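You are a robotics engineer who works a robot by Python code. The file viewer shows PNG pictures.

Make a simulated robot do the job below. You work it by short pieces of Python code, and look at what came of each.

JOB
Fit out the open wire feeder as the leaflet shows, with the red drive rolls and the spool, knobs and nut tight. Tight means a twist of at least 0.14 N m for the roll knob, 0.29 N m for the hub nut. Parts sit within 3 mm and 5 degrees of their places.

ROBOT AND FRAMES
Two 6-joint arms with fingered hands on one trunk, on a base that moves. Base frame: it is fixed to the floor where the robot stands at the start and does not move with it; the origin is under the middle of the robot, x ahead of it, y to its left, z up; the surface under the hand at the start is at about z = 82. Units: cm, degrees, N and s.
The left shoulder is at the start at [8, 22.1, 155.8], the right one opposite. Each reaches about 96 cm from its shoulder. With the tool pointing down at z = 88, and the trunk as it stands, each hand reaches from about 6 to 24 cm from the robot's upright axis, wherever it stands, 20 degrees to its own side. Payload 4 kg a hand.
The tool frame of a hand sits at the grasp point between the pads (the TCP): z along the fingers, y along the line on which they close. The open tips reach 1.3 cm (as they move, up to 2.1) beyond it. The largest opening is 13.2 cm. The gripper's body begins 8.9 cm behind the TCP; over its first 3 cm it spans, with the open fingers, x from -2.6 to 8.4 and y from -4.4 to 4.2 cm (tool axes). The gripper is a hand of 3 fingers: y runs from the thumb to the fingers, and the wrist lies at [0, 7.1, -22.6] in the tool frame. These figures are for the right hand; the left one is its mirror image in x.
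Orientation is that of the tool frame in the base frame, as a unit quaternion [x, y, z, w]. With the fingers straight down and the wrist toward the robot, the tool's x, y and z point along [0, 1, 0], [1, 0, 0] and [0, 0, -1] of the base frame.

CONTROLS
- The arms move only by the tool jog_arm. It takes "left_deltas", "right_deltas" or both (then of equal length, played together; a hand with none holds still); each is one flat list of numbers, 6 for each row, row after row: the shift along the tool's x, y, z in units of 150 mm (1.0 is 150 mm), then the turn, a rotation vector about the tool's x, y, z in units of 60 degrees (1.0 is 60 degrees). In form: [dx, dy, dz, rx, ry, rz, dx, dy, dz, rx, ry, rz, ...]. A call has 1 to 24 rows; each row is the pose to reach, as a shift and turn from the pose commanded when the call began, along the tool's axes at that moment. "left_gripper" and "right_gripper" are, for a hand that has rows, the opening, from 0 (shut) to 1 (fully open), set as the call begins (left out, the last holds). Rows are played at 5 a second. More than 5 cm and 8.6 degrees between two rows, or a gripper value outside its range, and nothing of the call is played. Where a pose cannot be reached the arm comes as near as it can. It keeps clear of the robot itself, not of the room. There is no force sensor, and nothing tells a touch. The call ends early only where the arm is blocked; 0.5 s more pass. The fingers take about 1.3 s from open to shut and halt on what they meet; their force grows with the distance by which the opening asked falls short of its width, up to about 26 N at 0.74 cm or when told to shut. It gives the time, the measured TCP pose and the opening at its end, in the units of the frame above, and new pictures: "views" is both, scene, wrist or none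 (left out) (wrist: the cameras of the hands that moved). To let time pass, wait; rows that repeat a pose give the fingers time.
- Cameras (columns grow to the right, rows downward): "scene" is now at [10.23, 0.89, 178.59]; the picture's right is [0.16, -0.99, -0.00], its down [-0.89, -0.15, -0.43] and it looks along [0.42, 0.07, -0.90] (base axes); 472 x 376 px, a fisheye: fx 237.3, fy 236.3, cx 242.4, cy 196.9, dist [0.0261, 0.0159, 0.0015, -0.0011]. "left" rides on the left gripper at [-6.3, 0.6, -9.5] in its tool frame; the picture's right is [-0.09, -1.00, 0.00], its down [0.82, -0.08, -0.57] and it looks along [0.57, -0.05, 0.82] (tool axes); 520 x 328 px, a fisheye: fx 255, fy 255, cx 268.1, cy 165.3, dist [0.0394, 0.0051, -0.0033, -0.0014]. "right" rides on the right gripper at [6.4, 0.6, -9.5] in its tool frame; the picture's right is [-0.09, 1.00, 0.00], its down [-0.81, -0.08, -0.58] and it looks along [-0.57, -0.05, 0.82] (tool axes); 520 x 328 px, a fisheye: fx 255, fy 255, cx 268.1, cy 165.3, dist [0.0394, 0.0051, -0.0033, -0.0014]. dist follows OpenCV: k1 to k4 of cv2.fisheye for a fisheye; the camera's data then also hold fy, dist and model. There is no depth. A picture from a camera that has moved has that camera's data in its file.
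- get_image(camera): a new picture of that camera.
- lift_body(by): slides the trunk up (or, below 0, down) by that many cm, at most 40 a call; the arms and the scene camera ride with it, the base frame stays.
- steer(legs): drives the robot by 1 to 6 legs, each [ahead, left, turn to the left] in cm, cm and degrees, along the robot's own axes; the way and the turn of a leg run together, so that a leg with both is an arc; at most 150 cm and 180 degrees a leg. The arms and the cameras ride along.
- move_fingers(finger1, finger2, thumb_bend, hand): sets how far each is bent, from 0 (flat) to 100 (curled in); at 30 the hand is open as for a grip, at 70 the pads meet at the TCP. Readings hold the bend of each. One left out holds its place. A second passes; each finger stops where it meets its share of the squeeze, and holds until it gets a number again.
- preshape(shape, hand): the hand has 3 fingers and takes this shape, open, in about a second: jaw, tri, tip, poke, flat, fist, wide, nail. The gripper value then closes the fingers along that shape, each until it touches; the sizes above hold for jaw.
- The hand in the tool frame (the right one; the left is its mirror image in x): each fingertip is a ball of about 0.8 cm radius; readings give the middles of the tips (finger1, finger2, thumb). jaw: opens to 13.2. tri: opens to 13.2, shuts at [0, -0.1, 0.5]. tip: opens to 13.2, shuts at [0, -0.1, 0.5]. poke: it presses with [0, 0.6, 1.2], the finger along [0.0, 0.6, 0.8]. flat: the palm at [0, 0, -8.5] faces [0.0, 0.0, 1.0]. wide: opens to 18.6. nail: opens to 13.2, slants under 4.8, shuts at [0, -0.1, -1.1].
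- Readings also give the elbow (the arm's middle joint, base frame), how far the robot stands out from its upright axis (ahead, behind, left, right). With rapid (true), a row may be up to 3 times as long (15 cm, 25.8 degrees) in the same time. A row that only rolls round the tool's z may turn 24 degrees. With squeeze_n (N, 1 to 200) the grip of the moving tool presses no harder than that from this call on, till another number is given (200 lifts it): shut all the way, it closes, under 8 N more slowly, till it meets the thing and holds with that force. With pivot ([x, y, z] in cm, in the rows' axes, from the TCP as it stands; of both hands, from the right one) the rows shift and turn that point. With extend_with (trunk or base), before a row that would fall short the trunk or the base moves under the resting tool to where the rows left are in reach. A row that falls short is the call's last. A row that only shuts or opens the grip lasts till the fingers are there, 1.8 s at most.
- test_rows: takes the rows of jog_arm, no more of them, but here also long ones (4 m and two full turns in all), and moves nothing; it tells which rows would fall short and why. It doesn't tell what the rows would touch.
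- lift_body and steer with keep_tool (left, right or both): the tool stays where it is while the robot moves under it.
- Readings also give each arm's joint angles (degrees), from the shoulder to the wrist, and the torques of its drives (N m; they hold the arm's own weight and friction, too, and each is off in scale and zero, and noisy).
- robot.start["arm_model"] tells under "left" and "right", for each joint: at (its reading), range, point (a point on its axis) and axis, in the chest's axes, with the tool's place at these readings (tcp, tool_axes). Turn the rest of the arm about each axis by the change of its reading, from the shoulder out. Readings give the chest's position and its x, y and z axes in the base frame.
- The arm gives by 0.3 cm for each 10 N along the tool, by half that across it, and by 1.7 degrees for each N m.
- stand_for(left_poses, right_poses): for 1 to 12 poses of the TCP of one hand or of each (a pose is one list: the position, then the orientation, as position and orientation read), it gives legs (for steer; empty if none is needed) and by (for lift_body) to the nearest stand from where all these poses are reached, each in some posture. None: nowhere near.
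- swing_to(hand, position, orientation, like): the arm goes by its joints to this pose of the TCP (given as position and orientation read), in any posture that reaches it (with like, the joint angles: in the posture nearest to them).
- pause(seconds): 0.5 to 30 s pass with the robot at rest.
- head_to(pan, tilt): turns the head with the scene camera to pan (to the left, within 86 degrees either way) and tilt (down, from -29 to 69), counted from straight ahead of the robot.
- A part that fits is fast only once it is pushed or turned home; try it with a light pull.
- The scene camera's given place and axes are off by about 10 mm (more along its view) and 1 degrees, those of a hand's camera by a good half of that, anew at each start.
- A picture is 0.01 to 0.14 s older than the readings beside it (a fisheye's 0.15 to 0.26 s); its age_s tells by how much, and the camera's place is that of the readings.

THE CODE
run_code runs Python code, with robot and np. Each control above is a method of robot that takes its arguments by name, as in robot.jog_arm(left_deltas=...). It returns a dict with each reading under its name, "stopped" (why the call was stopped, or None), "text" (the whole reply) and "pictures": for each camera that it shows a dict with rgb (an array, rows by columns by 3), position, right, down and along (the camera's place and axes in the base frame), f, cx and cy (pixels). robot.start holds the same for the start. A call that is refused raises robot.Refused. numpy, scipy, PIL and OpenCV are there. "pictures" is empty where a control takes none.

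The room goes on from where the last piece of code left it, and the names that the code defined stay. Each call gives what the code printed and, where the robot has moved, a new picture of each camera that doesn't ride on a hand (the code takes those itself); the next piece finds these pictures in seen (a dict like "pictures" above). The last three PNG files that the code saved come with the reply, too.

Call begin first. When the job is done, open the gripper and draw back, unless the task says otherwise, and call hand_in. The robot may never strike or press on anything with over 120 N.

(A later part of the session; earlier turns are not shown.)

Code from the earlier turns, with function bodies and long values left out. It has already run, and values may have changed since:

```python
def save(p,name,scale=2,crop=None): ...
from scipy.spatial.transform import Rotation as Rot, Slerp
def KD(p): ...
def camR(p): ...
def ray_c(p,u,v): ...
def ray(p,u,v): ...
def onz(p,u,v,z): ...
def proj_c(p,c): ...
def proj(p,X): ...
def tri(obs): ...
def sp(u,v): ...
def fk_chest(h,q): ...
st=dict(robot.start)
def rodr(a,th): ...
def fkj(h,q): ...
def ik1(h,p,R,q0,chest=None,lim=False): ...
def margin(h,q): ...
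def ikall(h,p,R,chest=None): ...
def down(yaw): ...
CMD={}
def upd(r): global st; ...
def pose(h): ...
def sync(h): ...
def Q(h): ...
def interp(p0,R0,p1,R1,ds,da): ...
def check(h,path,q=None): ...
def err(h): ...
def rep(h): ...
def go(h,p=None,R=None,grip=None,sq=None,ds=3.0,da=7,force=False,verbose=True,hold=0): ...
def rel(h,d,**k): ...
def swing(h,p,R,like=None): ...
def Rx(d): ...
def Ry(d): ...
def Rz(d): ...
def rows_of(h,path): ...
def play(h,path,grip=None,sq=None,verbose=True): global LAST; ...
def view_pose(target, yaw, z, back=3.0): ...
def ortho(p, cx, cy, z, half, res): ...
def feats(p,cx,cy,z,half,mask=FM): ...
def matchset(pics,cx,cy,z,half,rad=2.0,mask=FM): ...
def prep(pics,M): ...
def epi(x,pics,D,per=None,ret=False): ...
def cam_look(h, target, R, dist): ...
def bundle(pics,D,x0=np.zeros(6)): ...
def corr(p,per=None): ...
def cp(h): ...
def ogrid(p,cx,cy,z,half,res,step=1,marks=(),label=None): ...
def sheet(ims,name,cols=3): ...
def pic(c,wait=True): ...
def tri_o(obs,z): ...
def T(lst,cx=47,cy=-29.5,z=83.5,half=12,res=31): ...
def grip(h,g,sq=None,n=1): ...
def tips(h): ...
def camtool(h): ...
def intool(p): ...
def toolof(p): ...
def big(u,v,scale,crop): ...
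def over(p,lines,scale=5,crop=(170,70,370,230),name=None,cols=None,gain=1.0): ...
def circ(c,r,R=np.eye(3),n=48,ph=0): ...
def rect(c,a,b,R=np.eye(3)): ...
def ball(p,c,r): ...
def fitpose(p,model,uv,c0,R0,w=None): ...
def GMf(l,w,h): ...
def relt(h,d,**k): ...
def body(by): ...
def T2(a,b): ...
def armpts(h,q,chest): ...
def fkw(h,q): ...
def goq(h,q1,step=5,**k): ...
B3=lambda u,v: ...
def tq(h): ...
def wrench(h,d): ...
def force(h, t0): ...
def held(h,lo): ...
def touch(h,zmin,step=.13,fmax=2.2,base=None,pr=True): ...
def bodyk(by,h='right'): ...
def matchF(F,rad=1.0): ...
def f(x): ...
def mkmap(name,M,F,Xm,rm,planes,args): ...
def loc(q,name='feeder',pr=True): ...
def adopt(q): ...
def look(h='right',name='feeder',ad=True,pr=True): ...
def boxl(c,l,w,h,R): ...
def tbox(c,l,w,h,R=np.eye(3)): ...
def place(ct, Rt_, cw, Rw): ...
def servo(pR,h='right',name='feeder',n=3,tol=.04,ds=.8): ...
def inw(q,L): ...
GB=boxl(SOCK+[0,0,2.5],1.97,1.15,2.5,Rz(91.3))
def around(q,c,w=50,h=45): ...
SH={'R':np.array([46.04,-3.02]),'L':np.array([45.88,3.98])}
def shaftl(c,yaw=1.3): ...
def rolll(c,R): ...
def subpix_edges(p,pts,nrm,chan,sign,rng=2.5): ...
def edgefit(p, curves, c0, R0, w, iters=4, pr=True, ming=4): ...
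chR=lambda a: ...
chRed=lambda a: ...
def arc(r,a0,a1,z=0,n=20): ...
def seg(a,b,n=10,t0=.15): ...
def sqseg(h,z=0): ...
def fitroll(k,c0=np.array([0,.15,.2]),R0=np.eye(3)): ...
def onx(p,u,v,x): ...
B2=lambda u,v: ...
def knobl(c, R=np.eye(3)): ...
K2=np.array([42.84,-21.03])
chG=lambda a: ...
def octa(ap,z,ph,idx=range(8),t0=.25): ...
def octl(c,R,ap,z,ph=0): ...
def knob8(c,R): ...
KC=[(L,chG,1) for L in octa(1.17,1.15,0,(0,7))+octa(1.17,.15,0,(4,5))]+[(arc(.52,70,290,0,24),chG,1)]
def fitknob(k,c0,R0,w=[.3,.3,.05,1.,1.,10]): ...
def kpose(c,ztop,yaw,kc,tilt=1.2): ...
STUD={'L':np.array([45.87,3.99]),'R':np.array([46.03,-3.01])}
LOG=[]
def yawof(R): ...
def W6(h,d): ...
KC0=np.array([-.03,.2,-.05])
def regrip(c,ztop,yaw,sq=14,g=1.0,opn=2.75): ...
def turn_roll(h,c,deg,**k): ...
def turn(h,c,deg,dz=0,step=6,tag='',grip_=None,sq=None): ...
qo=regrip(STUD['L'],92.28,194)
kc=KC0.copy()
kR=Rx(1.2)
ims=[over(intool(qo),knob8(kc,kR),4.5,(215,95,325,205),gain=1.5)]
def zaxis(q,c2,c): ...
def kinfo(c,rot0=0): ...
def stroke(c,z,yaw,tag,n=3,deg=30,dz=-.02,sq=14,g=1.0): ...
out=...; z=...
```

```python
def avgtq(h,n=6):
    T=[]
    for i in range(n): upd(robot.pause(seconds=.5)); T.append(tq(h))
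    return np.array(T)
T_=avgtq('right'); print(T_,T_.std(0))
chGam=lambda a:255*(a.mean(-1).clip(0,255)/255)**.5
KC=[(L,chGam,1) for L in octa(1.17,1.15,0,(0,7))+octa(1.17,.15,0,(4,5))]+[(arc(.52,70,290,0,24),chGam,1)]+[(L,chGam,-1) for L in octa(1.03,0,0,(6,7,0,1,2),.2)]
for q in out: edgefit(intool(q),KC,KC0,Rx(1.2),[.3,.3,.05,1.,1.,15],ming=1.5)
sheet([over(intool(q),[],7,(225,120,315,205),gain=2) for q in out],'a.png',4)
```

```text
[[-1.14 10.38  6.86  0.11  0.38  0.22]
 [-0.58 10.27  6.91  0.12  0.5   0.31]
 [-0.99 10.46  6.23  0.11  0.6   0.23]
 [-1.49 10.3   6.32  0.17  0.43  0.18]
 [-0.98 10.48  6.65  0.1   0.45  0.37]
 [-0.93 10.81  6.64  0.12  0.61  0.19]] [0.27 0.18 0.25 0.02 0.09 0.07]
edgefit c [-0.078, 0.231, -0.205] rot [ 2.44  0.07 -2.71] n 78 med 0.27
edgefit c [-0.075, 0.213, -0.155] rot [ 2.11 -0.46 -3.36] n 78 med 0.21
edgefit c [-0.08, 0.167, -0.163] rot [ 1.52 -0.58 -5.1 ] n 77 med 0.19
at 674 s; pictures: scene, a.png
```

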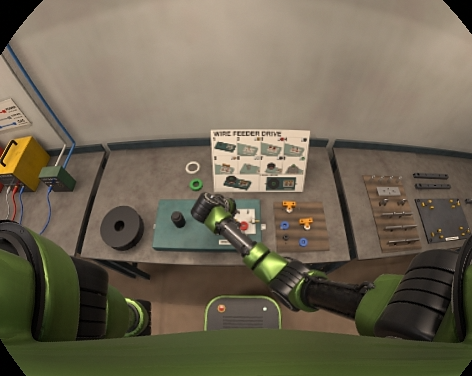

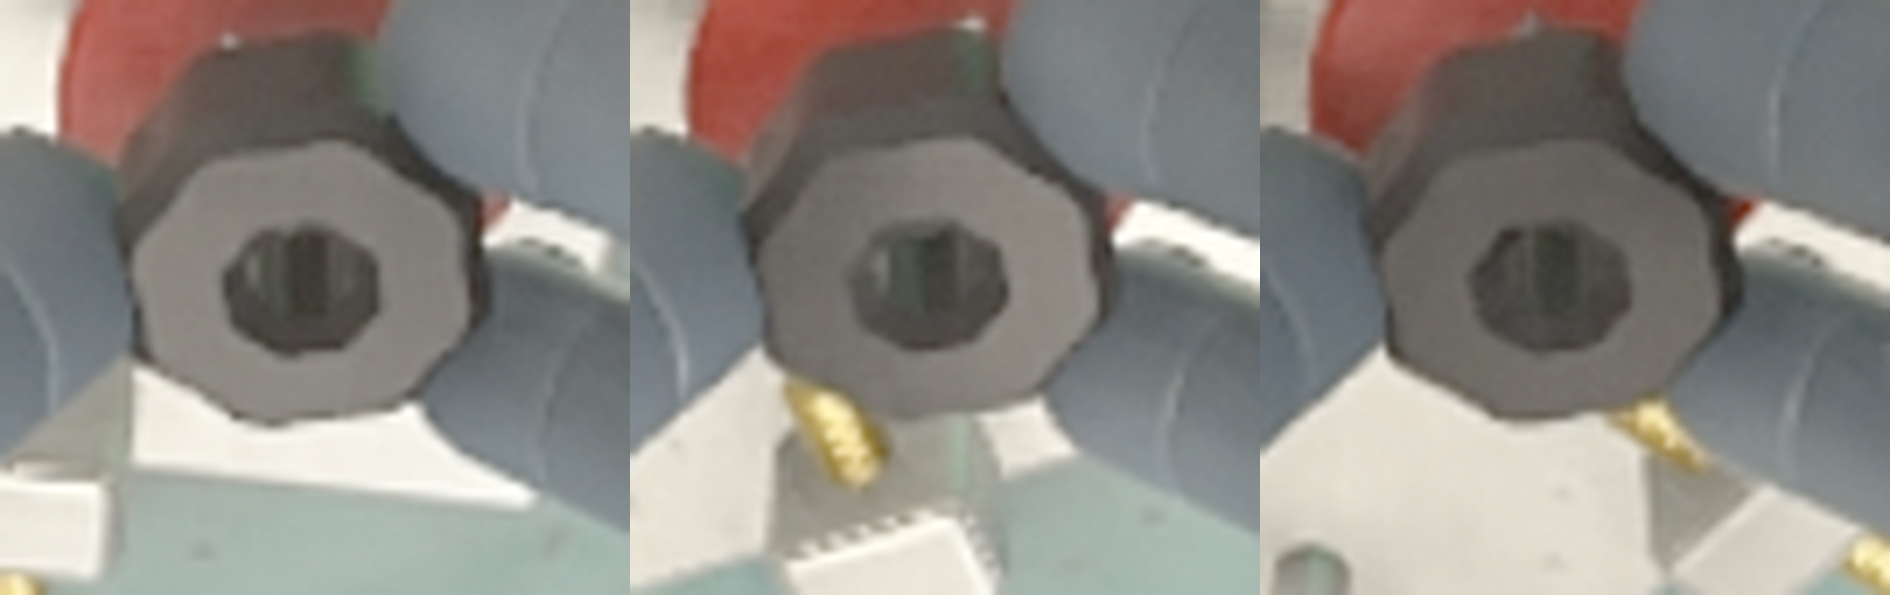

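```python
Tc=T_.mean(0); qc=Q('right')
def baseline(h,c,y0,steps,deg,n=8):
    B={}
    turn(h,c,y0-yawof(CMD[h][1]),step=8,tag='ret')
    for k in range(steps+1):
        if k: turn(h,c,-deg,tag='dry')
        B[round(y0-k*deg)]=avgtq(h,n).mean(0)
    return B
grip('right',2.75/13.2,n=2); rel('right',[0,0,1.3],ds=.7,verbose=False)
BL={'L':baseline('right',STUD['L'],195,3,30)}; print(BL)
def W6q(h,q,d,n=6):
    _,_,J,_=fkj(h,q); A=np.c_[J[:3].T/100,J[3:].T/20]
    w=np.array([.3,.35,.25,.06,.09,.07])/np.sqrt(n)*1.6; pri=np.diag([1/8,1/8,1/8,1/.08,1/.08,1/1.])
    M=np.vstack([A/w[:,None],pri]); x=-np.linalg.lstsq(M,np.r_[d/w,np.zeros(6)],rcond=None)[0]
    return x,np.sqrt(np.diag(np.linalg.inv(M.T@M)))
print(W6q('right',qc,Tc-BL['L'][135]))
```

```text
{'L': {195: array([-0.06,  7.16,  5.96, -0.31,  0.35,  0.01]), 165: array([-0.31,  7.9 ,  5.87, -0.54,  0.11, -0.01]), 135: array([-0.13,  8.99,  5.83, -0.6 , -0.24, -0.02]), 105: array([ 0.06,  9.61,  5.61, -0.51, -0.51, -0.02])}}
(array([-0.62, -3.8 ,  0.88, -0.1 , -0.08, -0.01]), array([0.37, 0.32, 0.43, 0.07, 0.07, 0.05]))
at 699 s; pictures: scene
```

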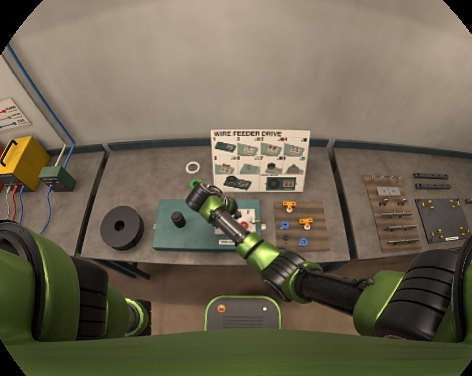

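```python
def bl(key,yaw):
    B=BL[key]; ys=np.array(sorted(B)); V=np.array([B[y] for y in ys])
    return np.array([np.polyval(np.polyfit(ys-150,V[:,j],2),yaw-150) for j in range(6)])
def twist(key,n=4,h='right'):
    T_=avgtq(h,n).mean(0); x,sd=W6q(h,Q(h),T_-bl(key,yawof(CMD[h][1])),n); return x,sd
def kinfo(key,rot0=0,n=3):
    c=STUD[key]; x,sd=twist(key,n)
    q=look(ad=False,pr=False); c2,R2=edgefit(intool(q),KC,KC0,Rx(1.2)@Rz(rot0),[.3,.3,.05,1.,1.,15],ming=1.5,pr=False)
    q['rot']=np.degrees(Rot.from_matrix(R2).as_rotvec())[2]; q['z']=zaxis(q,c2,c); q['c2']=c2; q['R2']=R2; q['Mz']=x[5]
    print('yaw %.0f'%yawof(CMD['right'][1]),'F',x[:3],'Mz %.2f'%x[5],'rz %.1f'%np.degrees(Rot.from_matrix(q['Rt']@CMD['right'][1].T).as_rotvec())[2],'ztop %.2f'%q['z'],'inhand',c2,'rot %.1f'%q['rot'],'w',st['right_gripper_width'])
    return q
def stroke(key,z,yaw,n=3,deg=30,dz=-.008,sq=14,g=1.0):
    c=STUD[key]; qo=regrip(c,z,yaw,sq=sq,g=g); out=[kinfo(key)]
    for k in range(n):
        turn('right',c,-deg,dz=dz); out.append(kinfo(key,out[-1]['rot']))
        if abs(out[-1]['rot']-out[0]['rot'])>7 or out[-1]['Mz']>.17: print('RESISTS'); return out,True
    return out,False
z=92.13
for s_ in range(5):
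    out,sl=stroke('L',z,190); z=np.mean([o['z'] for o in out])-.02
    if sl: break
sheet([over(intool(q),[],5,(220,110,320,205),gain=2) for q in out],'a.png',4)
```

```text
open: tool [46.06  4.01 92.09] top [45.89  3.87 92.29] inhand [ 0.11  0.2  -0.2 ] rot [2.06 1.63 4.51] tq [ 0.09  7.49  5.89 -0.46  0.33  0.03]
yaw 190 F [-0.81  0.14 -0.35] Mz -0.02 rz 0.0 ztop 92.13 inhand [ 0.09  0.19 -0.17] rot 4.4 w 2.12
yaw 160 F [-0.25  0.01 -2.07] Mz 0.05 rz 0.2 ztop 92.12 inhand [ 0.11  0.14 -0.12] rot 3.9 w 2.12
yaw 130 F [ 0.66 -0.82 -0.78] Mz 0.02 rz 0.3 ztop 92.11 inhand [ 0.09  0.12 -0.13] rot 3.8 w 2.1
yaw 100 F [-0.06 -0.69 -0.57] Mz -0.08 rz 0.2 ztop 92.10 inhand [ 0.04  0.12 -0.04] rot 3.3 w 2.07
open: tool [46.1   4.01 91.98] top [45.9   3.87 92.27] inhand [ 0.1   0.23 -0.28] rot [1.81 1.36 4.4 ] tq [-0.14  7.74  5.88 -0.3   0.2  -0.03]
yaw 190 F [-0.96 -0.16 -0.38] Mz -0.03 rz -0.0 ztop 92.11 inhand [ 0.05  0.22 -0.22] rot 4.7 w 1.92
yaw 160 F [-0.7  -0.56  0.04] Mz 0.01 rz 0.1 ztop 92.10 inhand [ 0.04  0.21 -0.21] rot 3.2 w 1.92
yaw 130 F [-0.36 -0.8   1.41] Mz 0.05 rz -0.1 ztop 92.08 inhand [ 0.04  0.17 -0.16] rot 1.6 w 1.69
yaw 100 F [-0.46 -0.61  0.38] Mz 0.01 rz -0.1 ztop 92.08 inhand [ 0.    0.18 -0.11] rot 1.9 w 1.75
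open: tool [46.11  3.94 92.01] top [45.9   3.87 92.24] inhand [ 0.04  0.22 -0.22] rot [1.96 1.44 1.26] tq [-0.15  7.61  6.16 -0.35  0.21  0.04]
yaw 190 F [ 0.38 -0.38 -1.31] Mz -0.03 rz 0.0 ztop 92.08 inhand [ 0.01  0.22 -0.19] rot 1.5 w 1.84
yaw 160 F [ 0.56  0.24 -0.39] Mz 0.06 rz 0.3 ztop 92.07 inhand [-0.01  0.2  -0.17] rot -0.7 w 1.82
yaw 130 F [ 0.75 -0.68 -2.41] Mz -0.03 rz 0.2 ztop 92.06 inhand [-0.04  0.18 -0.15] rot -3.3 w 1.95
yaw 100 F [ 3.04 -0.63 -1.86] Mz 0.08 rz 0.0 ztop 92.04 inhand [-0.1   0.19 -0.14] rot -5.2 w 1.96
open: tool [46.14  4.03 91.97] top [45.9   3.88 92.21] inhand [ 0.11  0.27 -0.23] rot [ 2.01  0.83 -4.67] tq [-0.26  6.93  5.96 -0.29  0.25 -0.07]
yaw 190 F [-0.76  0.08 -1.43] Mz 0.10 rz 0.1 ztop 92.06 inhand [ 0.06  0.24 -0.18] rot -4.1 w 1.92
yaw 160 F [ 0.36  3.14 -2.39] Mz 0.32 rz 0.1 ztop 92.06 inhand [-0.01  0.22 -0.12] rot -10.5 w 1.93
RESISTS
at 777 s; pictures: scene, a.png
```

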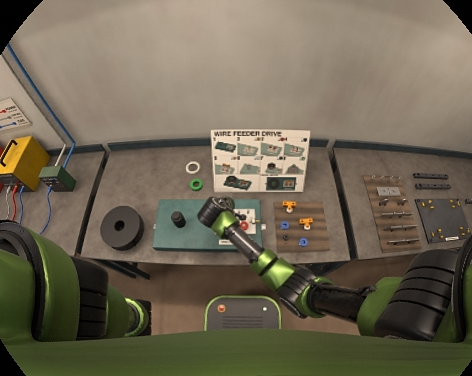

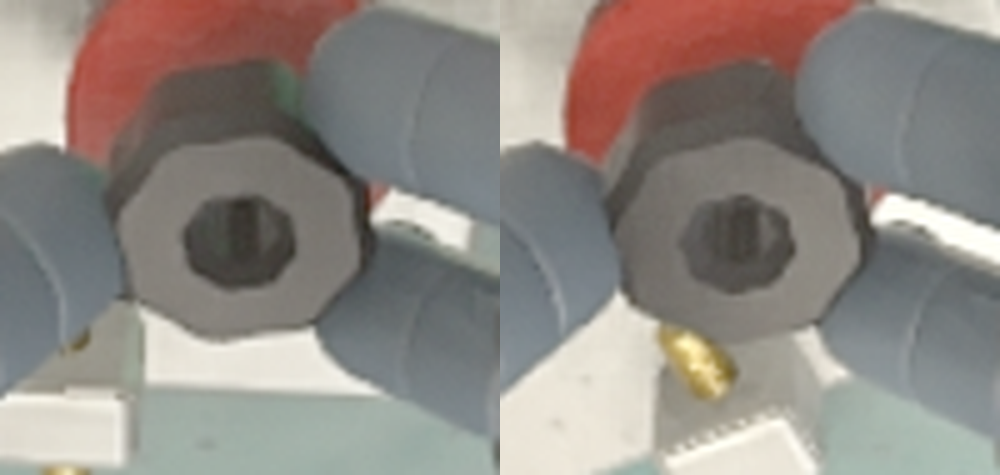

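```python
print(twist('L',12))
o2=[kinfo('L',-12,n=6)]
for k in range(2):
    turn('right',STUD['L'],-8); o2.append(kinfo('L',o2[-1]['rot']-5,n=8))
sheet([over(intool(q),knob8(q['c2'],q['R2'])[:1],6,(220,110,320,205),gain=2) for q in o2],'a.png',4)
```

```text
(array([ 0.44,  3.25, -2.39,  0.11,  0.03,  0.31]), array([0.32, 0.29, 0.34, 0.07, 0.06, 0.04]))
yaw 160 F [ 0.61  3.34 -3.09] Mz 0.24 rz 0.1 ztop 92.06 inhand [-0.01  0.21 -0.12] rot -10.6 w 1.92
yaw 152 F [ 0.34  0.75 -3.07] Mz 0.29 rz 0.1 ztop 92.05 inhand [ 0.01  0.19 -0.09] rot -12.2 w 1.92
yaw 144 F [ 0.48  0.9  -3.05] Mz 0.34 rz 0.1 ztop 92.05 inhand [ 0.03  0.18 -0.09] rot -16.6 w 1.94
at 797 s; pictures: scene, a.png
```

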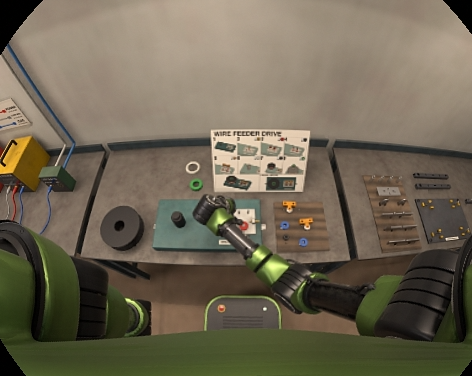

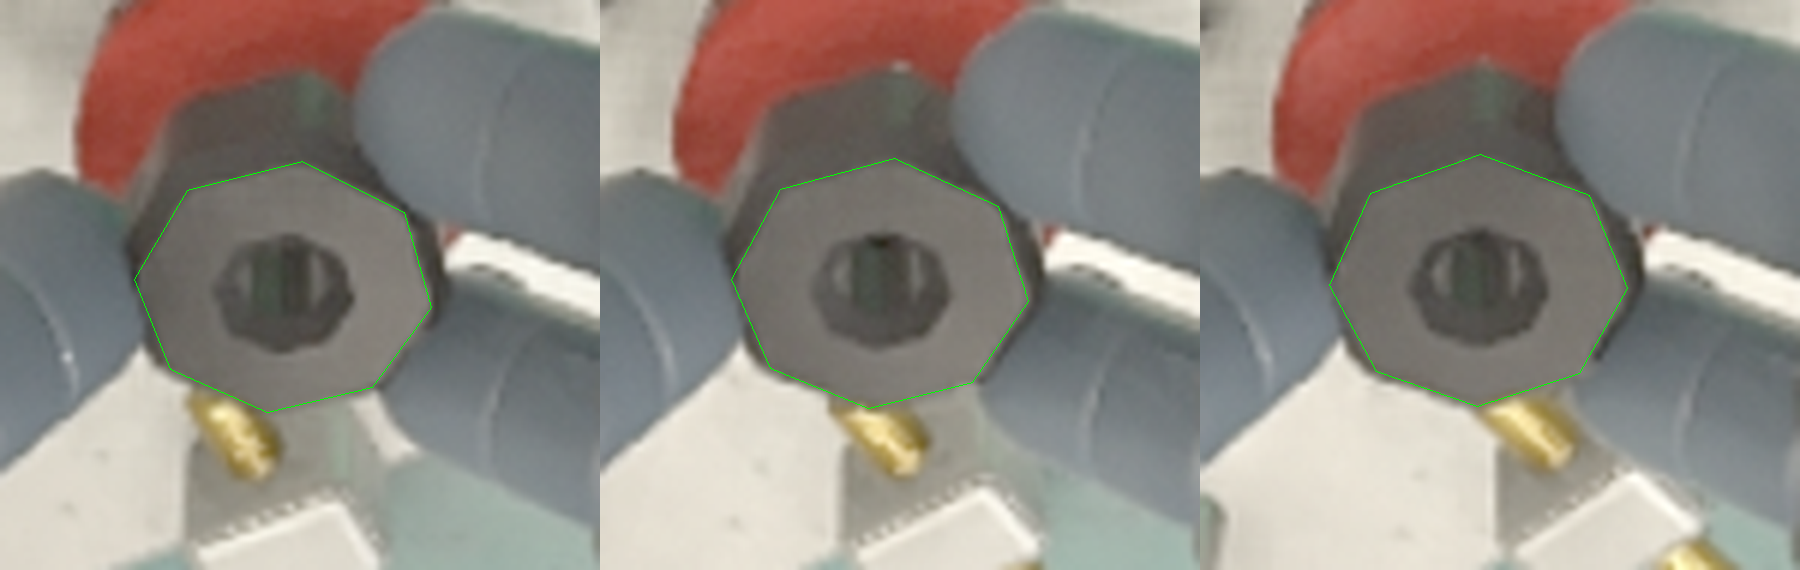

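```python
grip('right',2.75/13.2,n=2); rel('right',[0,0,3],ds=.7); a=look()
go('right',[44,-10,96],down(125),grip=3.1/13.2)
Rp=down(110)@Rx(-1.2); pp=np.r_[K2,0]-.2*Rp[:,1]; pp[2]=95; go('right',pp,Rp)
pp[2]=87; go('right',pp,Rp,ds=2); q0=look(name='feeder')
c2,R2=edgefit(intool(q0),KC,q0['Rt'].T@(np.r_[K2,85.03]-q0['t']),Rx(1.2),[.3,.3,.03,1.,1.,15],ming=1.5); print(q0['t']+q0['Rt']@c2)
sheet([over(a,[],6,around(a,[46,2.5,90.5],60,55),gain=1.3),over(intool(q0),knob8(c2,R2),6,(200,60,340,190),gain=1.8)],'a.png')
```

```text
r p [45.98  3.81 94.98] yaw 143.7 err [-0.13 -0.03  0.02] [ 0.01  0.06 -0.4 ] w 2.86 q [-46  14   0  81 -38 -89 -99] t 800.3
loc n 83 / 109 corr [-0.05 -0.02  0.01  0.01  0.06  0.03] tool [45.97  3.85 95.  ] rot [ 0.04  0.1  -0.38] cmd [46.11  3.84 94.96]
r p [ 44.11 -10.    95.93] yaw 125.3 err [ 0.11 -0.   -0.07] [0.33 0.1  0.28] w 3.25 q [-34   0   0  99 -40 -96 -97] t 802.4
r p [ 43.19 -20.97  94.78] yaw 110.0 err [ 0.28  0.25 -0.22] [ 0.   -0.21  0.03] w 3.25 q [-18  -6   0 103 -39 -95 -96] t 804.6
r p [ 43.19 -21.17  86.89] yaw 110.0 err [ 0.28  0.05 -0.11] [ 0.09 -0.08  0.03] w 3.25 q [-18  -4   0  89 -39 -84 -88] t 806.0
few 5
Traceback (most recent call last):
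  File "code100", line 6, in <module>
    c2,R2=edgefit(intool(q0),KC,q0['Rt'].T@(np.r_[K2,85.03]-q0['t']),Rx(1.2),[.3,.3,.03,1.,1.,15],ming=1.5); print(q0['t']+q0['Rt']@c2)
                                ~~^^^^^^
KeyError: 'Rt'
at 806 s; pictures: scene
```

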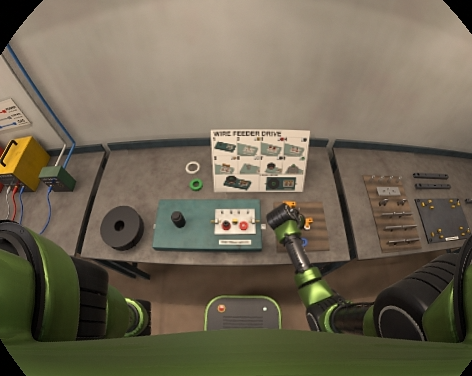

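```python
def look(h='right',name='feeder',ad=True,pr=True):
    q=cp(h)
    if name: q=loc(q,name,pr)
    if 't' not in q:
        t,Rt=toolof(q); q['t']=(t+q['tool'][0])/2; q['Rt']=Rot.from_matrix([Rt,q['tool'][1]]).mean().as_matrix(); q['fallback']=True
    if ad: adopt(q)
    return q
q0=look(name='board')
c2,R2=edgefit(intool(q0),KC,q0['Rt'].T@(np.r_[K2,85.03]-q0['t']),Rx(1.2),[.3,.3,.02,1.,1.,15],ming=1.5); print(q0['t']+q0['Rt']@c2)
sheet([over(a,[],6,around(a,[46,2.5,90.5],60,55),gain=1.3),over(intool(q0),knob8(c2,R2),6,(200,60,340,190),gain=1.8)],'a.png')
```

```text
loc n 12 / 15 corr [-0.04  0.06  0.07 -0.02 -0.06  0.02] tool [ 43.13 -21.15  86.85] rot [ 0.11 -0.2   0.17] cmd [ 42.91 -21.22  87.  ]
edgefit c [0.242, 0.2, 1.803] rot [2.92 0.5  3.45] n 78 med 0.26
[ 42.83 -21.01  85.06]
at 807 s; pictures: scene, a.png
```

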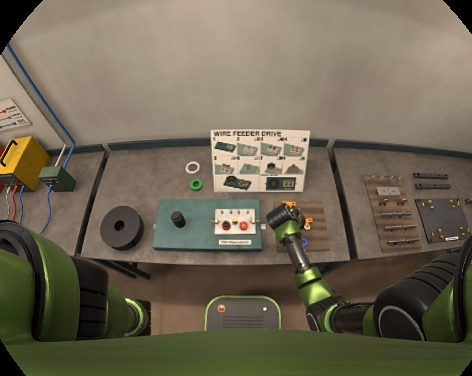

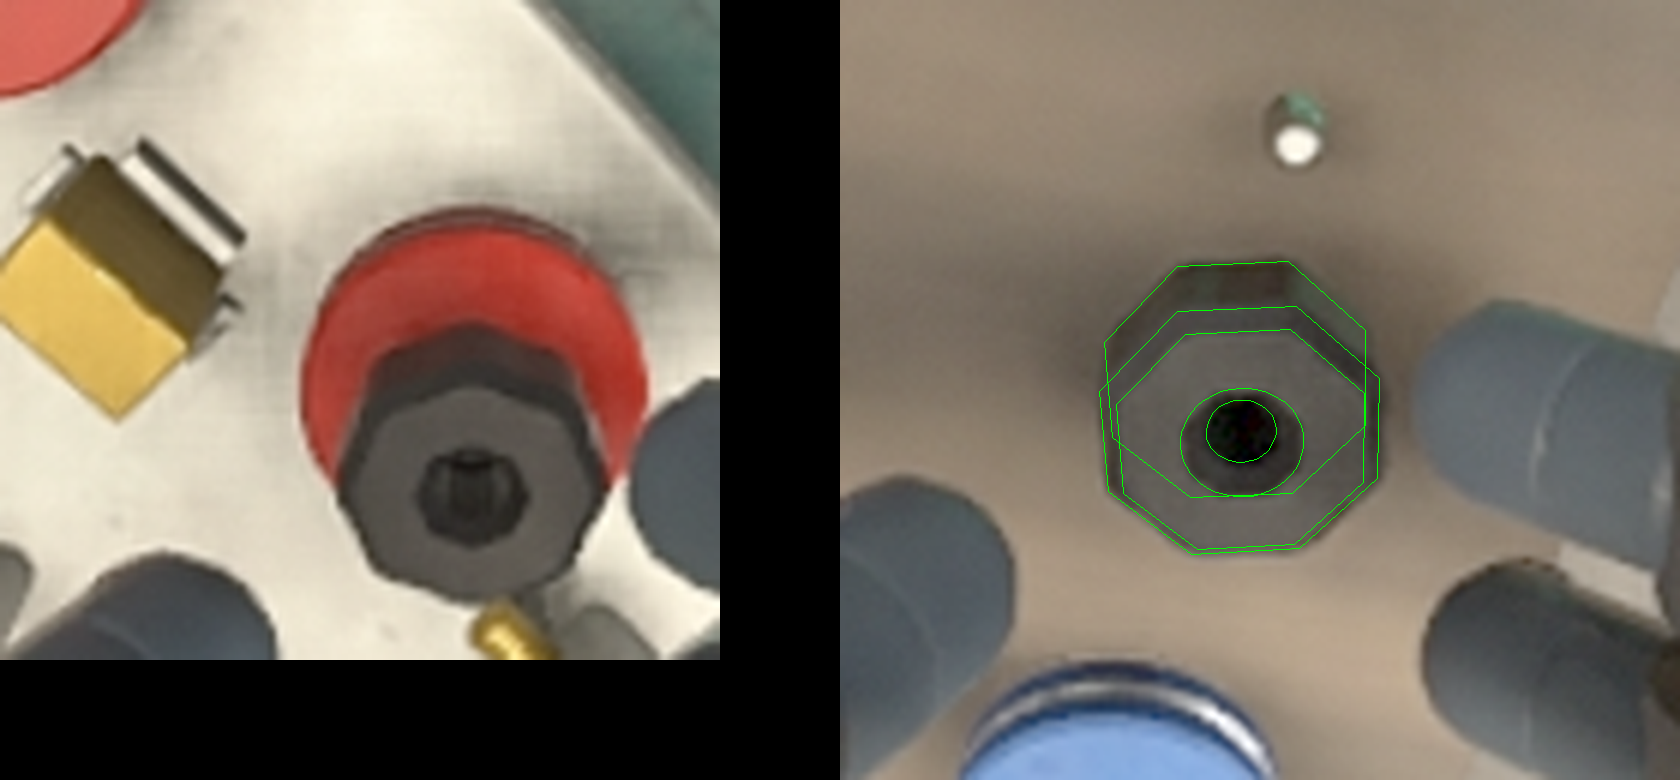

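```python
K2=np.array([42.83,-21.01])
pR=kpose(K2,85.03,106.7,np.array([0,.2,-.15])); q=servo(pR,name='board',n=2,tol=.08,ds=.6)
grip('right',1.4/13.2,sq=8,n=4); tips('right')
rel('right',[0,0,1],ds=.4); b=look(name='board'); tips('right'); held('right',1.5)
kc,kR=fitknob(b,np.array([0,.2,-.15]),Rx(1.2))
rel('right',[0,0,8],ds=1.2); held('right',1.5)
go('right',[44,-10,95.5],down(160),ds=1.6,da=4); held('right',1.5)
go('right',*kpose(STUD['R'],95,200,kc),ds=1.6,da=4); held('right',1.5)
q=look(); kc,kR=edgefit(intool(q),KC,np.array([kc[0],kc[1],-.15]),kR,[.3,.3,.01,1.,1.,15],ming=1.5)
q=servo(kpose(STUD['R'],93.0,200,kc),n=3,tol=.06,ds=.7)
print(touch('right',CMD['right'][0][2]-.95,step=.1,fmax=4.5)); q=look(ad=False); c2,R2=fitknob(q,kc,kR); print('knob top',q['t']+q['Rt']@c2,zaxis(q,c2,STUD['R']))
over(q,inw(q,knob8(kc,kR))+rolll([*SH['R'],89.87],Rz(1.3)),8,(210,85,330,205),'a.png',gain=1.5)
```

```text
loc n 14 / 14 corr [-0.01  0.14  0.12  0.01 -0.06  0.  ] tool [ 42.83 -21.17  84.94] rot [-0.04 -0.15  0.25] cmd [ 42.89 -21.2   84.88]
w 2.06 jaw [65.0, 65.0, 64.0] [[1.23, 1.61, 0.46], [-1.07, 1.72, 0.56], [-0.01, -1.67, 0.29]]
r p [ 42.84 -21.11  85.8 ] yaw 106.9 err [ 0.01  0.06 -0.14] [-0.11  0.06 -0.05] w 2.06 q [-18  -4   0  86 -39 -85 -84] t 811.3
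loc n 12 / 13 corr [-0.06 -0.01  0.06 -0.02 -0.01 -0.11] tool [ 42.76 -21.19  85.79] rot [-0.05  0.06 -0.01] cmd [ 42.83 -21.17  85.94]
w 2.06 jaw [65.0, 65.0, 64.0] [[1.23, 1.61, 0.46], [-1.07, 1.72, 0.56], [-0.01, -1.67, 0.29]]
edgefit c [-0.014, 0.183, -0.272] rot [3.4  0.18 0.42] n 78 med 0.25
r p [ 42.8  -21.3   93.93] yaw 107.0 err [ 0.04 -0.11  0.14] [0.   0.36 0.08] w 2.06 q [-18  -5   0 101 -39 -96 -93] t 813.7
r p [44.07 -9.98 95.55] yaw 159.6 err [0.07 0.02 0.05] [ 0.03  0.16 -0.36] w 2.02 q [ -31   -6    0  104  -32  -74 -126] t 817.0
r p [46.37 -2.91 94.79] yaw 199.7 err [0.17 0.05 0.07] [ 0.15  0.31 -0.31] w 1.89 q [ -32    0    0   98   -9  -60 -166] t 819.7
loc n 78 / 98 corr [ 0.01 -0.08  0.05 -0.03 -0.01  0.03] tool [46.4  -3.02 94.86] rot [ 0.18  0.38 -0.19] cmd [46.2  -2.96 94.72]
edgefit c [-0.07, 0.132, -0.156] rot [3.2  0.79 0.34] n 77 med 0.26
loc n 67 / 85 corr [ 0.02  0.03 -0.01 -0.01  0.02  0.03] tool [46.19 -3.13 92.77] rot [ 0.16 -0.13 -0.22] cmd [46.17 -3.03 92.84]
loc n 75 / 100 corr [-0.03 -0.03  0.07  0.    0.03  0.14] tool [46.17 -3.06 92.86] rot [-0.44 -0.05  0.17] cmd [46.17 -3.03 92.84]
[46.17 -3.06 92.76] [46.12 -2.99 92.75] [ 0.14  0.25 -0.45] 1.89
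[46.17 -3.06 92.66] [46.17 -2.93 92.56] [ 0.52  0.02 -0.4 ] 1.89
[46.17 -3.06 92.56] [46.15 -2.93 92.55] [-1.38 -1.06  2.49] 1.89
[46.17 -3.06 92.46] [46.19 -2.94 92.52] [-0.67 -0.46  0.88] 1.89
[46.17 -3.06 92.36] [46.19 -2.94 92.5 ] [-0.21 -0.01 -0.71] 1.89
[46.17 -3.06 92.26] [46.12 -3.05 92.19] [ 0.27 -1.42 -1.12] 1.92
[46.17 -3.06 92.16] [46.12 -3.05 92.18] [-0.45 -1.08  0.85] 1.94
[46.17 -3.06 92.06] [46.09 -3.03 92.08] [-0.49 -1.58  2.81] 1.93
[46.17 -3.06 91.96] [46.09 -3.03 92.04] [ 0.22 -1.32  2.92] 1.94
[46.17 -3.06 91.91] [46.09 -3.03 92.04] [ 1.11 -1.    2.16] 1.94
False
loc n 75 / 93 corr [-0.08  0.03  0.09 -0.02  0.07  0.07] tool [46.18 -3.06 92.13] rot [ 0.08 -0.1  -0.01] cmd [46.17 -3.06 91.91]
edgefit c [-0.039, 0.141, -0.291] rot [ 2.96  0.65 -0.16] n 78 med 0.2
knob top [46.04 -3.07 92.42] 92.33325041405351
at 828 s; pictures: scene, a.png
```

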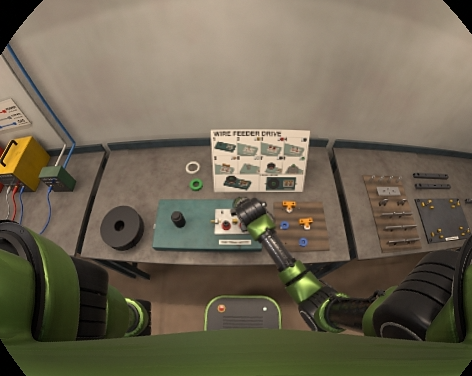

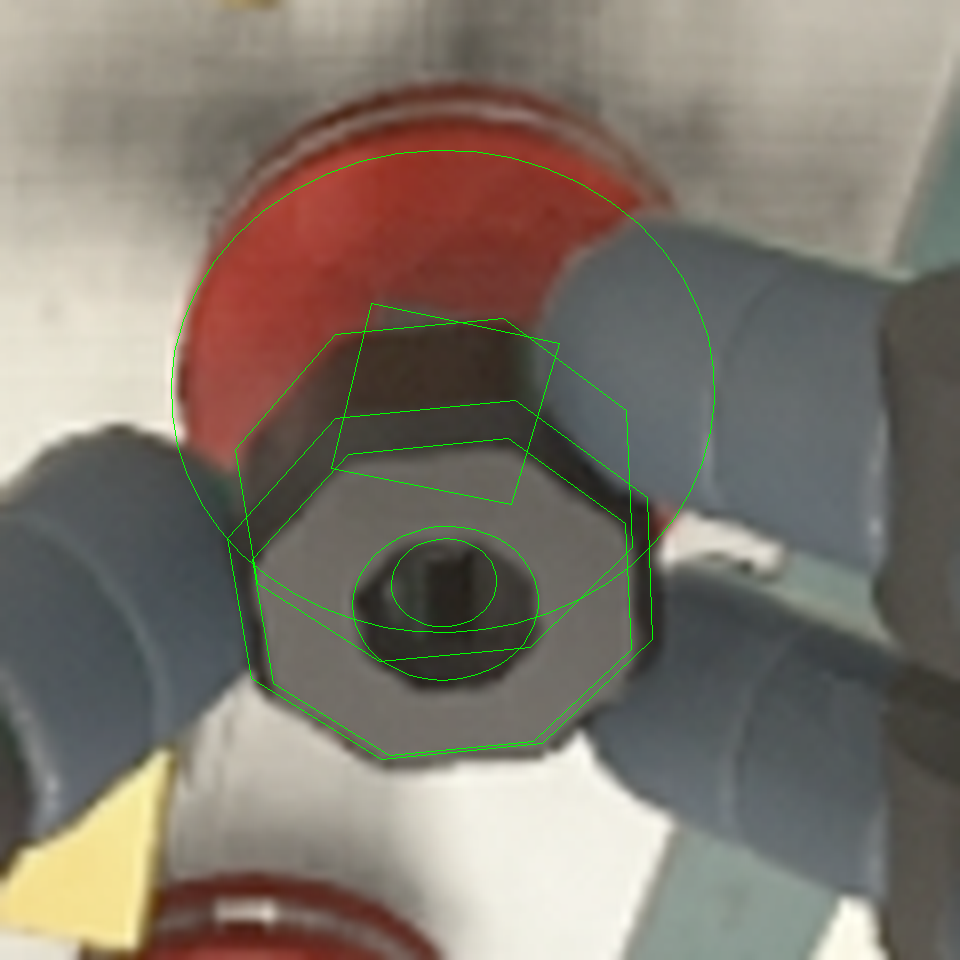

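```python
STUD['R']=np.array([46.04,-3.02])
def kz(key):
    q=look(ad=False,pr=False); c2,R2=edgefit(intool(q),KC,kc,kR,[.3,.3,.05,1.,1.,15],ming=1.5,pr=False)
    print('yaw %.0f'%yawof(CMD['right'][1]),'tool',q['t'],'-cmd',q['t']-CMD['right'][0],'top',q['t']+q['Rt']@c2,'z %.2f'%zaxis(q,c2,STUD[key]),'rot',np.degrees(Rot.from_matrix(R2).as_rotvec())); return q
grip('right',1.0/13.2,sq=14,n=2); rel('right',[0,0,.08],verbose=False)
for k in range(4):
    turn('right',STUD['R'],-22,dz=-.005); q=kz('R')
for k in range(2):
    rel('right',[0,0,.17],verbose=False); q=kz('R')
rel('right',[0,0,-.26],verbose=False); q=kz('R')
```

```text
yaw 178 tool [46.18 -3.1  92.1 ] -cmd [0.03 0.   0.12] top [46.03 -3.05 92.38] z 92.34 rot [ 3.52  0.69 -1.22]
yaw 156 tool [46.12 -3.13 92.07] -cmd [0.01 0.01 0.09] top [46.01 -3.04 92.37] z 92.33 rot [ 3.24  0.69 -0.49]
yaw 134 tool [46.06 -3.17 92.09] -cmd [ 0.   -0.02  0.11] top [46.   -3.05 92.38] z 92.31 rot [ 3.18  0.89 -0.78]
yaw 112 tool [45.98 -3.14 92.08] -cmd [-0.03  0.02  0.11] top [46.   -3.03 92.34] z 92.29 rot [ 2.78  0.86 -1.1 ]
yaw 112 tool [45.98 -3.14 92.11] -cmd [-0.03  0.01 -0.02] top [46.04 -3.01 92.3 ] z 92.31 rot [ 2.4   0.41 -0.75]
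yaw 112 tool [45.97 -3.15 92.15] -cmd [-0.04  0.01 -0.15] top [46.   -3.03 92.36] z 92.30 rot [ 2.22  0.26 -0.14]
yaw 112 tool [45.99 -3.15 92.1 ] -cmd [-0.02  0.    0.06] top [46.04 -3.02 92.3 ] z 92.30 rot [ 2.75  0.11 -1.12]
at 839 s; pictures: scene
```

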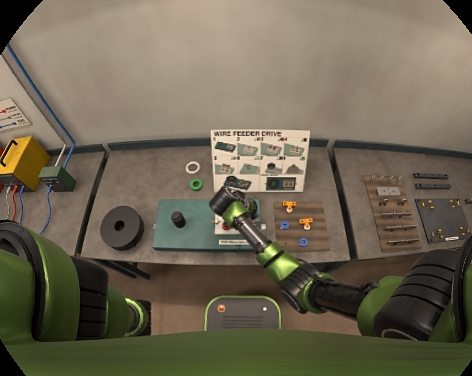

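```python
STUD['R']=np.array([46.03,-3.03])
grip('right',2.75/13.2,n=2); rel('right',[0,0,1.3],ds=.7,verbose=False)
BL['R']=baseline('right',STUD['R'],200,3,30); print(BL['R'])
z=92.3
for s_ in range(4):
    out,sl=stroke('R',z,201,n=2,deg=45,dz=-.012); z=np.mean([o['z'] for o in out])-.02
    if sl: break
sheet([over(q,GB,5,(200,110,320,245),gain=1.4) for q in out],'a.png',4)
```

```text
{200: array([-0.01,  5.69,  6.13, -0.18,  0.44, -0.03]), 170: array([-0.13,  6.24,  6.03, -0.48,  0.18, -0.02]), 140: array([-0.02,  7.2 ,  5.7 , -0.59, -0.12,  0.01]), 110: array([-0.1 ,  7.94,  5.82, -0.55, -0.39, -0.  ])}
open: tool [46.16 -2.98 92.32] top [46.05 -3.1  92.48] inhand [ 0.07  0.15 -0.16] rot [ 2.16  1.28 -1.97] tq [ 0.09  5.07  5.78 -0.15  0.41  0.01]
yaw 201 F [ 2.51  1.85 -2.58] Mz 0.06 rz -0.0 ztop 92.35 inhand [ 0.07  0.21 -0.18] rot -1.6 w 1.76
yaw 156 F [ 2.52  0.2  -2.97] Mz -0.01 rz 0.0 ztop 92.34 inhand [ 0.01  0.18 -0.09] rot -6.3 w 1.72
yaw 111 F [ 2.36 -2.53 -1.25] Mz 0.00 rz 0.1 ztop 92.30 inhand [-0.01  0.13 -0.07] rot -9.4 w 1.69
RESISTS
at 882 s; pictures: scene, a.png
```

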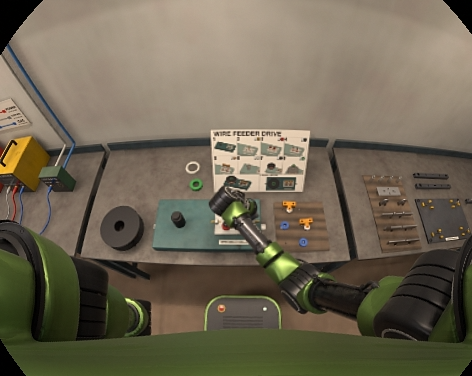

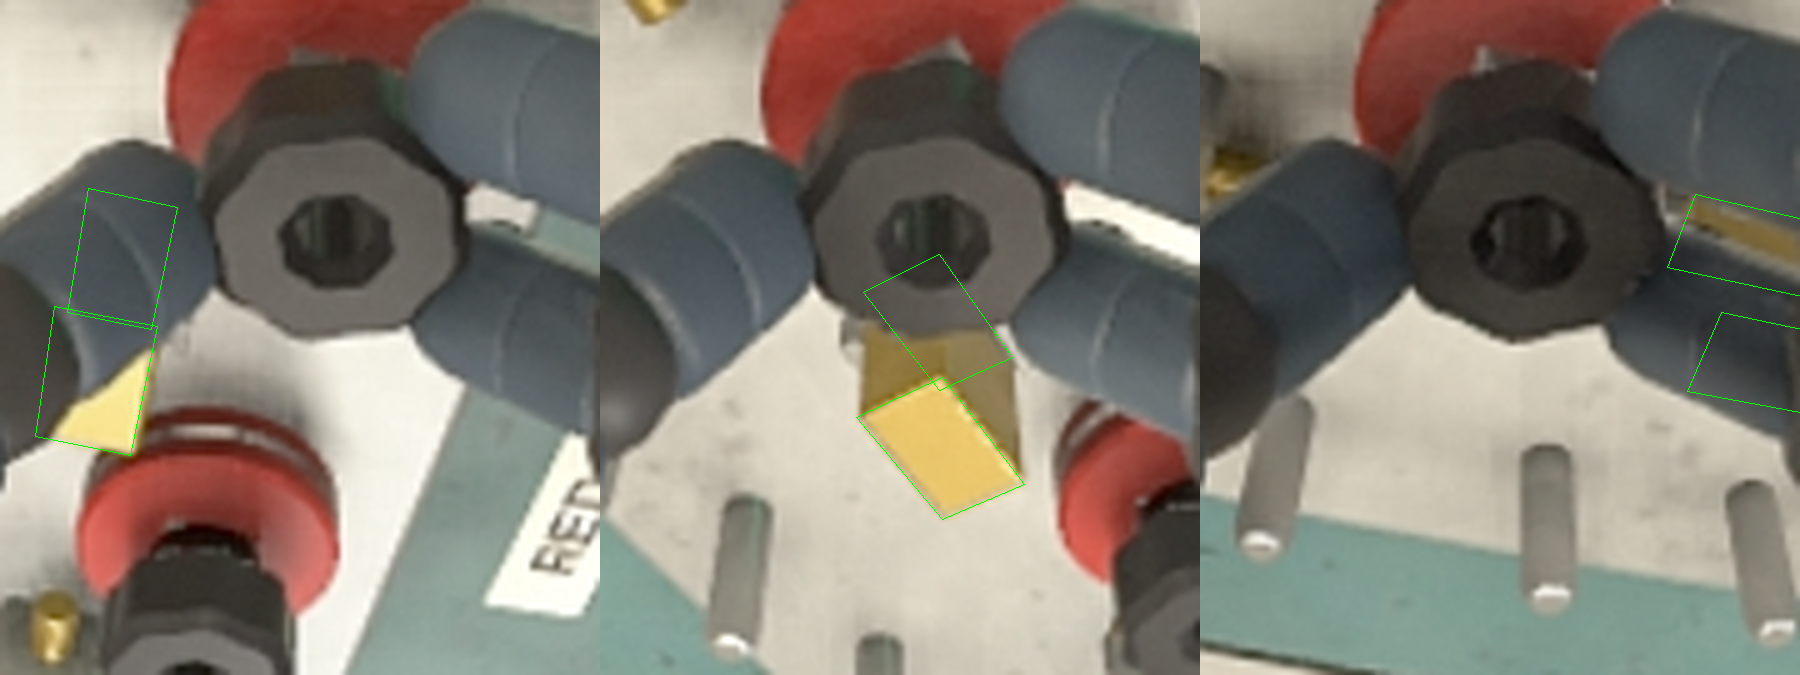

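```python
def stroke(key,z,yaw,n=3,deg=30,dz=-.008,sq=14,g=1.0):
    c=STUD[key]; qo=regrip(c,z,yaw,sq=sq,g=g); out=[]
    for k in range(n):
        turn('right',c,-deg,dz=dz); out.append(kinfo(key,out[-1]['rot'] if out else 0))
        if out[-1]['Mz']>.16:
            x,sd=twist(key,8); print('check',x)
            if x[5]>.16: print('RESISTS'); return out,True
    return out,False
z=92.28
for s_ in range(7):
    out,sl=stroke('R',z,201,n=2,deg=38,dz=-.01); z=np.mean([o['z'] for o in out])-.02
    if sl: break
sheet([over(q,GB,5,(200,110,320,245),gain=1.4) for q in out],'a.png',4)
```

```text
open: tool [46.22 -2.98 92.19] top [46.05 -3.09 92.43] inhand [ 0.04  0.21 -0.24] rot [ 1.86  1.14 -9.37] tq [-0.06  5.88  6.56 -0.19  0.34  0.03]
yaw 163 F [ 3.56 -0.9  -2.89] Mz 0.06 rz -0.2 ztop 92.30 inhand [-0.03  0.18 -0.13] rot -7.0 w 1.82
yaw 125 F [ 3.06 -0.4  -3.91] Mz 0.12 rz -0.0 ztop 92.30 inhand [-0.04  0.14 -0.12] rot -8.0 w 1.79
open: tool [46.21 -3.   92.26] top [46.06 -3.14 92.49] inhand [ 0.08  0.2  -0.23] rot [ 2.3  -0.42  0.64] tq [ 0.03  5.38  6.49 -0.16  0.47  0.09]
yaw 163 F [ 2.79 -0.79 -2.44] Mz 0.01 rz 0.4 ztop 92.28 inhand [ 0.    0.2  -0.14] rot 7.7 w 1.9
yaw 125 F [-0.12 -0.21 -2.37] Mz 0.05 rz 0.1 ztop 92.29 inhand [ 0.02  0.2  -0.17] rot 22.6 w 1.86
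open: tool [46.17 -2.86 92.2 ] top [46.05 -3.13 92.44] inhand [ 0.2   0.21 -0.23] rot [2.17 1.76 8.95] tq [-0.53  4.81  6.3  -0.11  0.4   0.08]
yaw 163 F [-0.68 -0.61 -0.52] Mz 0.00 rz 0.4 ztop 92.26 inhand [-0.01  0.2  -0.19] rot 8.0 w 1.86
yaw 125 F [-0.35 -0.28 -1.04] Mz -0.04 rz 0.2 ztop 92.26 inhand [-0.01  0.2  -0.19] rot 7.5 w 1.84
open: tool [46.2  -3.02 92.18] top [46.05 -3.11 92.39] inhand [ 0.03  0.18 -0.2 ] rot [ 2.17  0.99 -5.69] tq [ 0.29  6.18  6.36 -0.12  0.47  0.02]
yaw 163 F [-2.37 -2.53 -0.14] Mz -0.11 rz 0.0 ztop 92.25 inhand [-0.04  0.18 -0.12] rot -7.2 w 1.96
yaw 125 F [-0.18 -2.46 -2.12] Mz -0.05 rz -0.2 ztop 92.22 inhand [ 0.01  0.14 -0.15] rot -7.6 w 1.94
open: tool [46.24 -2.96 92.17] top [46.08 -3.16 92.45] inhand [ 0.13  0.23 -0.28] rot [  1.93   0.3  -16.82] tq [-0.27  5.29  5.86 -0.13  0.47 -0.03]
yaw 163 F [ 1.49 -1.13  0.45] Mz 0.01 rz 0.3 ztop 92.21 inhand [ 0.    0.26 -0.16] rot -19.3 w 1.86
yaw 125 F [-0.47 -0.47 -0.07] Mz 0.04 rz 0.2 ztop 92.21 inhand [-0.04  0.25 -0.09] rot -23.9 w 1.86
open: tool [46.26 -2.9  92.12] top [46.05 -3.11 92.36] inhand [ 0.11  0.28 -0.24] rot [2.19 1.19 6.93] tq [-0.5   5.25  6.2  -0.15  0.43  0.03]
yaw 163 F [ 0.78  1.09 -2.07] Mz -0.01 rz 0.1 ztop 92.20 inhand [ 0.04  0.25 -0.18] rot 2.8 w 1.79
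yaw 125 F [ 0.04  1.09 -1.45] Mz -0.05 rz 0.1 ztop 92.20 inhand [ 0.05  0.26 -0.18] rot 2.7 w 1.77
open: tool [46.23 -3.02 92.08] top [46.04 -3.1  92.31] inhand [ 0.    0.2  -0.22] rot [  1.78   1.4  -10.81] tq [-0.08  5.53  6.48 -0.17  0.42 -0.01]
yaw 163 F [ 0.2   0.37 -1.11] Mz 0.07 rz 0.4 ztop 92.18 inhand [-0.1   0.12 -0.11] rot -13.5 w 1.86
yaw 125 F [-0.35  1.12 -0.87] Mz -0.06 rz 0.3 ztop 92.17 inhand [-0.09  0.12 -0.12] rot -14.1 w 1.82
at 1000 s; pictures: scene, a.png
```

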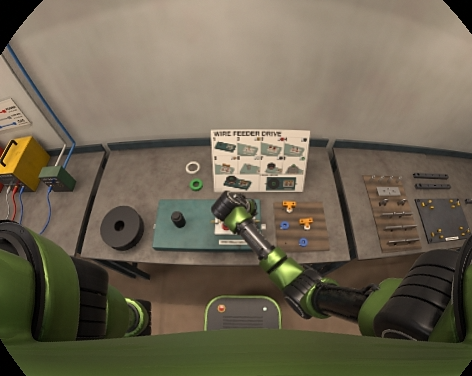

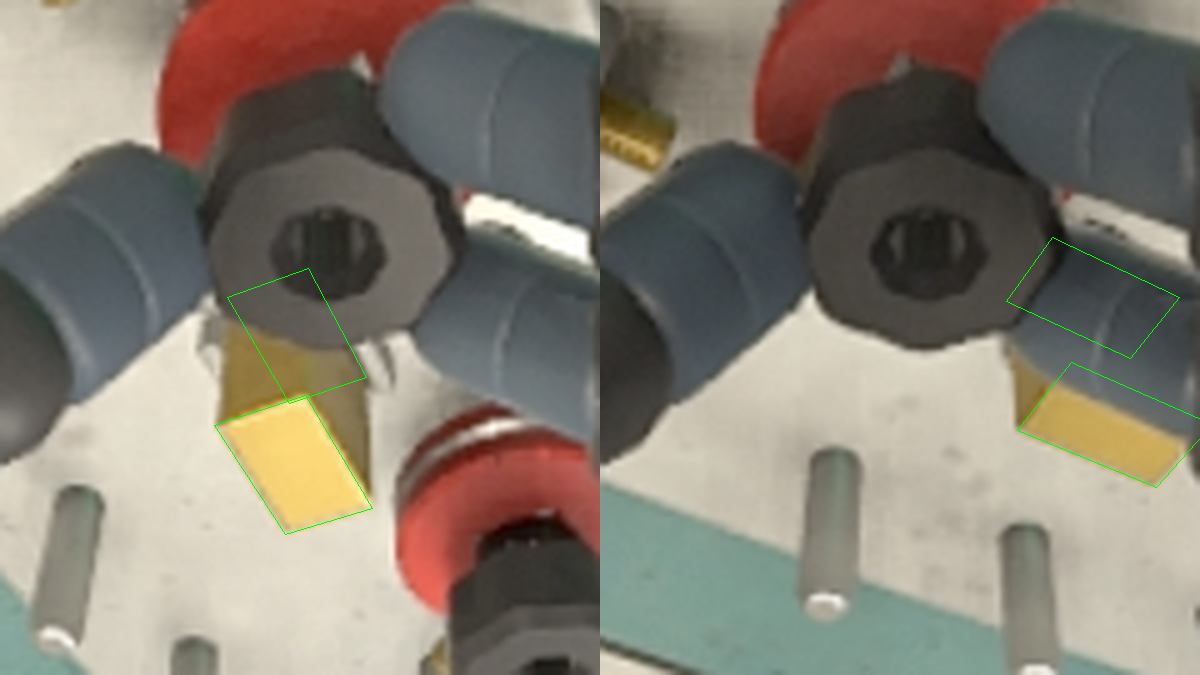

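```python
for s_ in range(8):
    out,sl=stroke('R',z,201,n=3,deg=24,dz=-.007); z=max(np.mean([o['z'] for o in out])-.02,92.07)
    if sl: break
sheet([over(q,GB,5,(200,110,320,245),gain=1.4) for q in out],'a.png',4)
```

```text
open: tool [46.19 -3.07 92.05] top [46.05 -3.12 92.33] inhand [-0.    0.15 -0.28] rot [ 2.24  1.11 16.7 ] tq [-0.49  4.79  5.16 -0.15  0.39 -0.01]
yaw 177 F [ 4.08 -0.73 -3.59] Mz 0.04 rz -0.1 ztop 92.18 inhand [ 0.02  0.23 -0.19] rot 13.5 w 1.83
yaw 153 F [ 3.39 -1.09 -1.96] Mz 0.03 rz 0.0 ztop 92.16 inhand [-0.    0.22 -0.18] rot 13.5 w 1.83
yaw 129 F [ 3.62 -0.7  -2.17] Mz 0.14 rz -0.1 ztop 92.14 inhand [ 0.    0.22 -0.18] rot 13.2 w 1.72
open: tool [46.23 -3.04 92.23] top [46.05 -3.1  92.28] inhand [-0.01  0.19 -0.04] rot [ 1.71  1.14 -3.85] tq [-0.77  5.93  6.59 -0.05  0.34 -0.05]
yaw 177 F [-1.37 -3.8   2.35] Mz -0.05 rz -0.2 ztop 92.15 inhand [ 0.01  0.27 -0.19] rot -6.2 w 1.84
yaw 153 F [ 0.38 -0.69  1.44] Mz -0.02 rz 0.2 ztop 92.14 inhand [-0.04  0.25 -0.15] rot -7.8 w 1.81
yaw 129 F [-1.05 -3.54  3.12] Mz -0.05 rz -0.2 ztop 92.13 inhand [ 0.01  0.2  -0.19] rot -7.2 w 1.83
open: tool [46.17 -3.01 92.21] top [46.06 -3.15 92.35] inhand [ 0.1   0.15 -0.14] rot [ 1.99  1.27 19.55] tq [-0.47  5.71  6.46 -0.05  0.29 -0.07]
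yaw 177 F [ 1.22 -1.25 -0.6 ] Mz -0.05 rz 0.1 ztop 92.13 inhand [ 0.08  0.25 -0.21] rot 13.6 w 1.91
yaw 153 F [-2.35 -0.46  1.45] Mz -0.03 rz 0.1 ztop 92.12 inhand [ 0.08  0.27 -0.24] rot 19.7 w 1.9
yaw 129 F [-0.62 -0.57  1.44] Mz -0.07 rz 0.3 ztop 92.11 inhand [ 0.06  0.22 -0.22] rot 18.8 w 1.8
open: tool [46.2  -2.97 92.13] top [46.05 -3.11 92.26] inhand [ 0.07  0.2  -0.12] rot [1.88 1.05 0.18] tq [-0.6   5.49  6.27 -0.06  0.41 -0.03]
yaw 177 F [-0.27 -3.75  0.76] Mz -0.03 rz -0.4 ztop 92.12 inhand [ 0.08  0.21 -0.12] rot -0.7 w 1.84
yaw 153 F [ 0.39 -0.53 -1.28] Mz 0.04 rz -0.3 ztop 92.11 inhand [ 0.05  0.22 -0.12] rot -0.6 w 1.89
yaw 129 F [-0.72 -3.09  0.9 ] Mz -0.02 rz -0.2 ztop 92.08 inhand [ 0.07  0.19 -0.12] rot -0.6 w 1.93
open: tool [46.24 -2.94 92.01] top [46.06 -3.1  92.22] inhand [ 0.09  0.24 -0.21] rot [  1.92   1.16 -19.09] tq [ 0.35  5.59  6.48 -0.11  0.4  -0.02]
yaw 177 F [ 0.65 -1.07 -0.77] Mz -0.02 rz 0.4 ztop 92.10 inhand [ 0.06  0.26 -0.16] rot -19.3 w 1.86
yaw 153 F [ 0.28 -1.21 -0.24] Mz 0.06 rz 0.5 ztop 92.10 inhand [ 0.01  0.25 -0.08] rot -20.0 w 1.88
yaw 129 F [-3.2  -1.33  2.96] Mz -0.13 rz 0.3 ztop 92.08 inhand [ 0.01  0.23 -0.08] rot -20.2 w 1.83
open: tool [46.17 -2.97 91.98] top [46.04 -3.11 92.22] inhand [ 0.09  0.17 -0.24] rot [2.03 1.51 6.87] tq [-0.64  4.71  6.21 -0.07  0.62  0.  ]
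yaw 177 F [ 0.67 -1.31 -0.1 ] Mz 0.14 rz 0.3 ztop 92.08 inhand [ 0.03  0.15 -0.18] rot 2.7 w 1.86
yaw 153 F [ 0.76 -0.39 -1.39] Mz 0.20 rz 0.4 ztop 92.07 inhand [ 0.02  0.15 -0.17] rot -1.6 w 1.86
check [ 0.62 -0.22 -1.21 -0.04  0.04  0.24]
RESISTS
at 1115 s; pictures: scene, a.png
```

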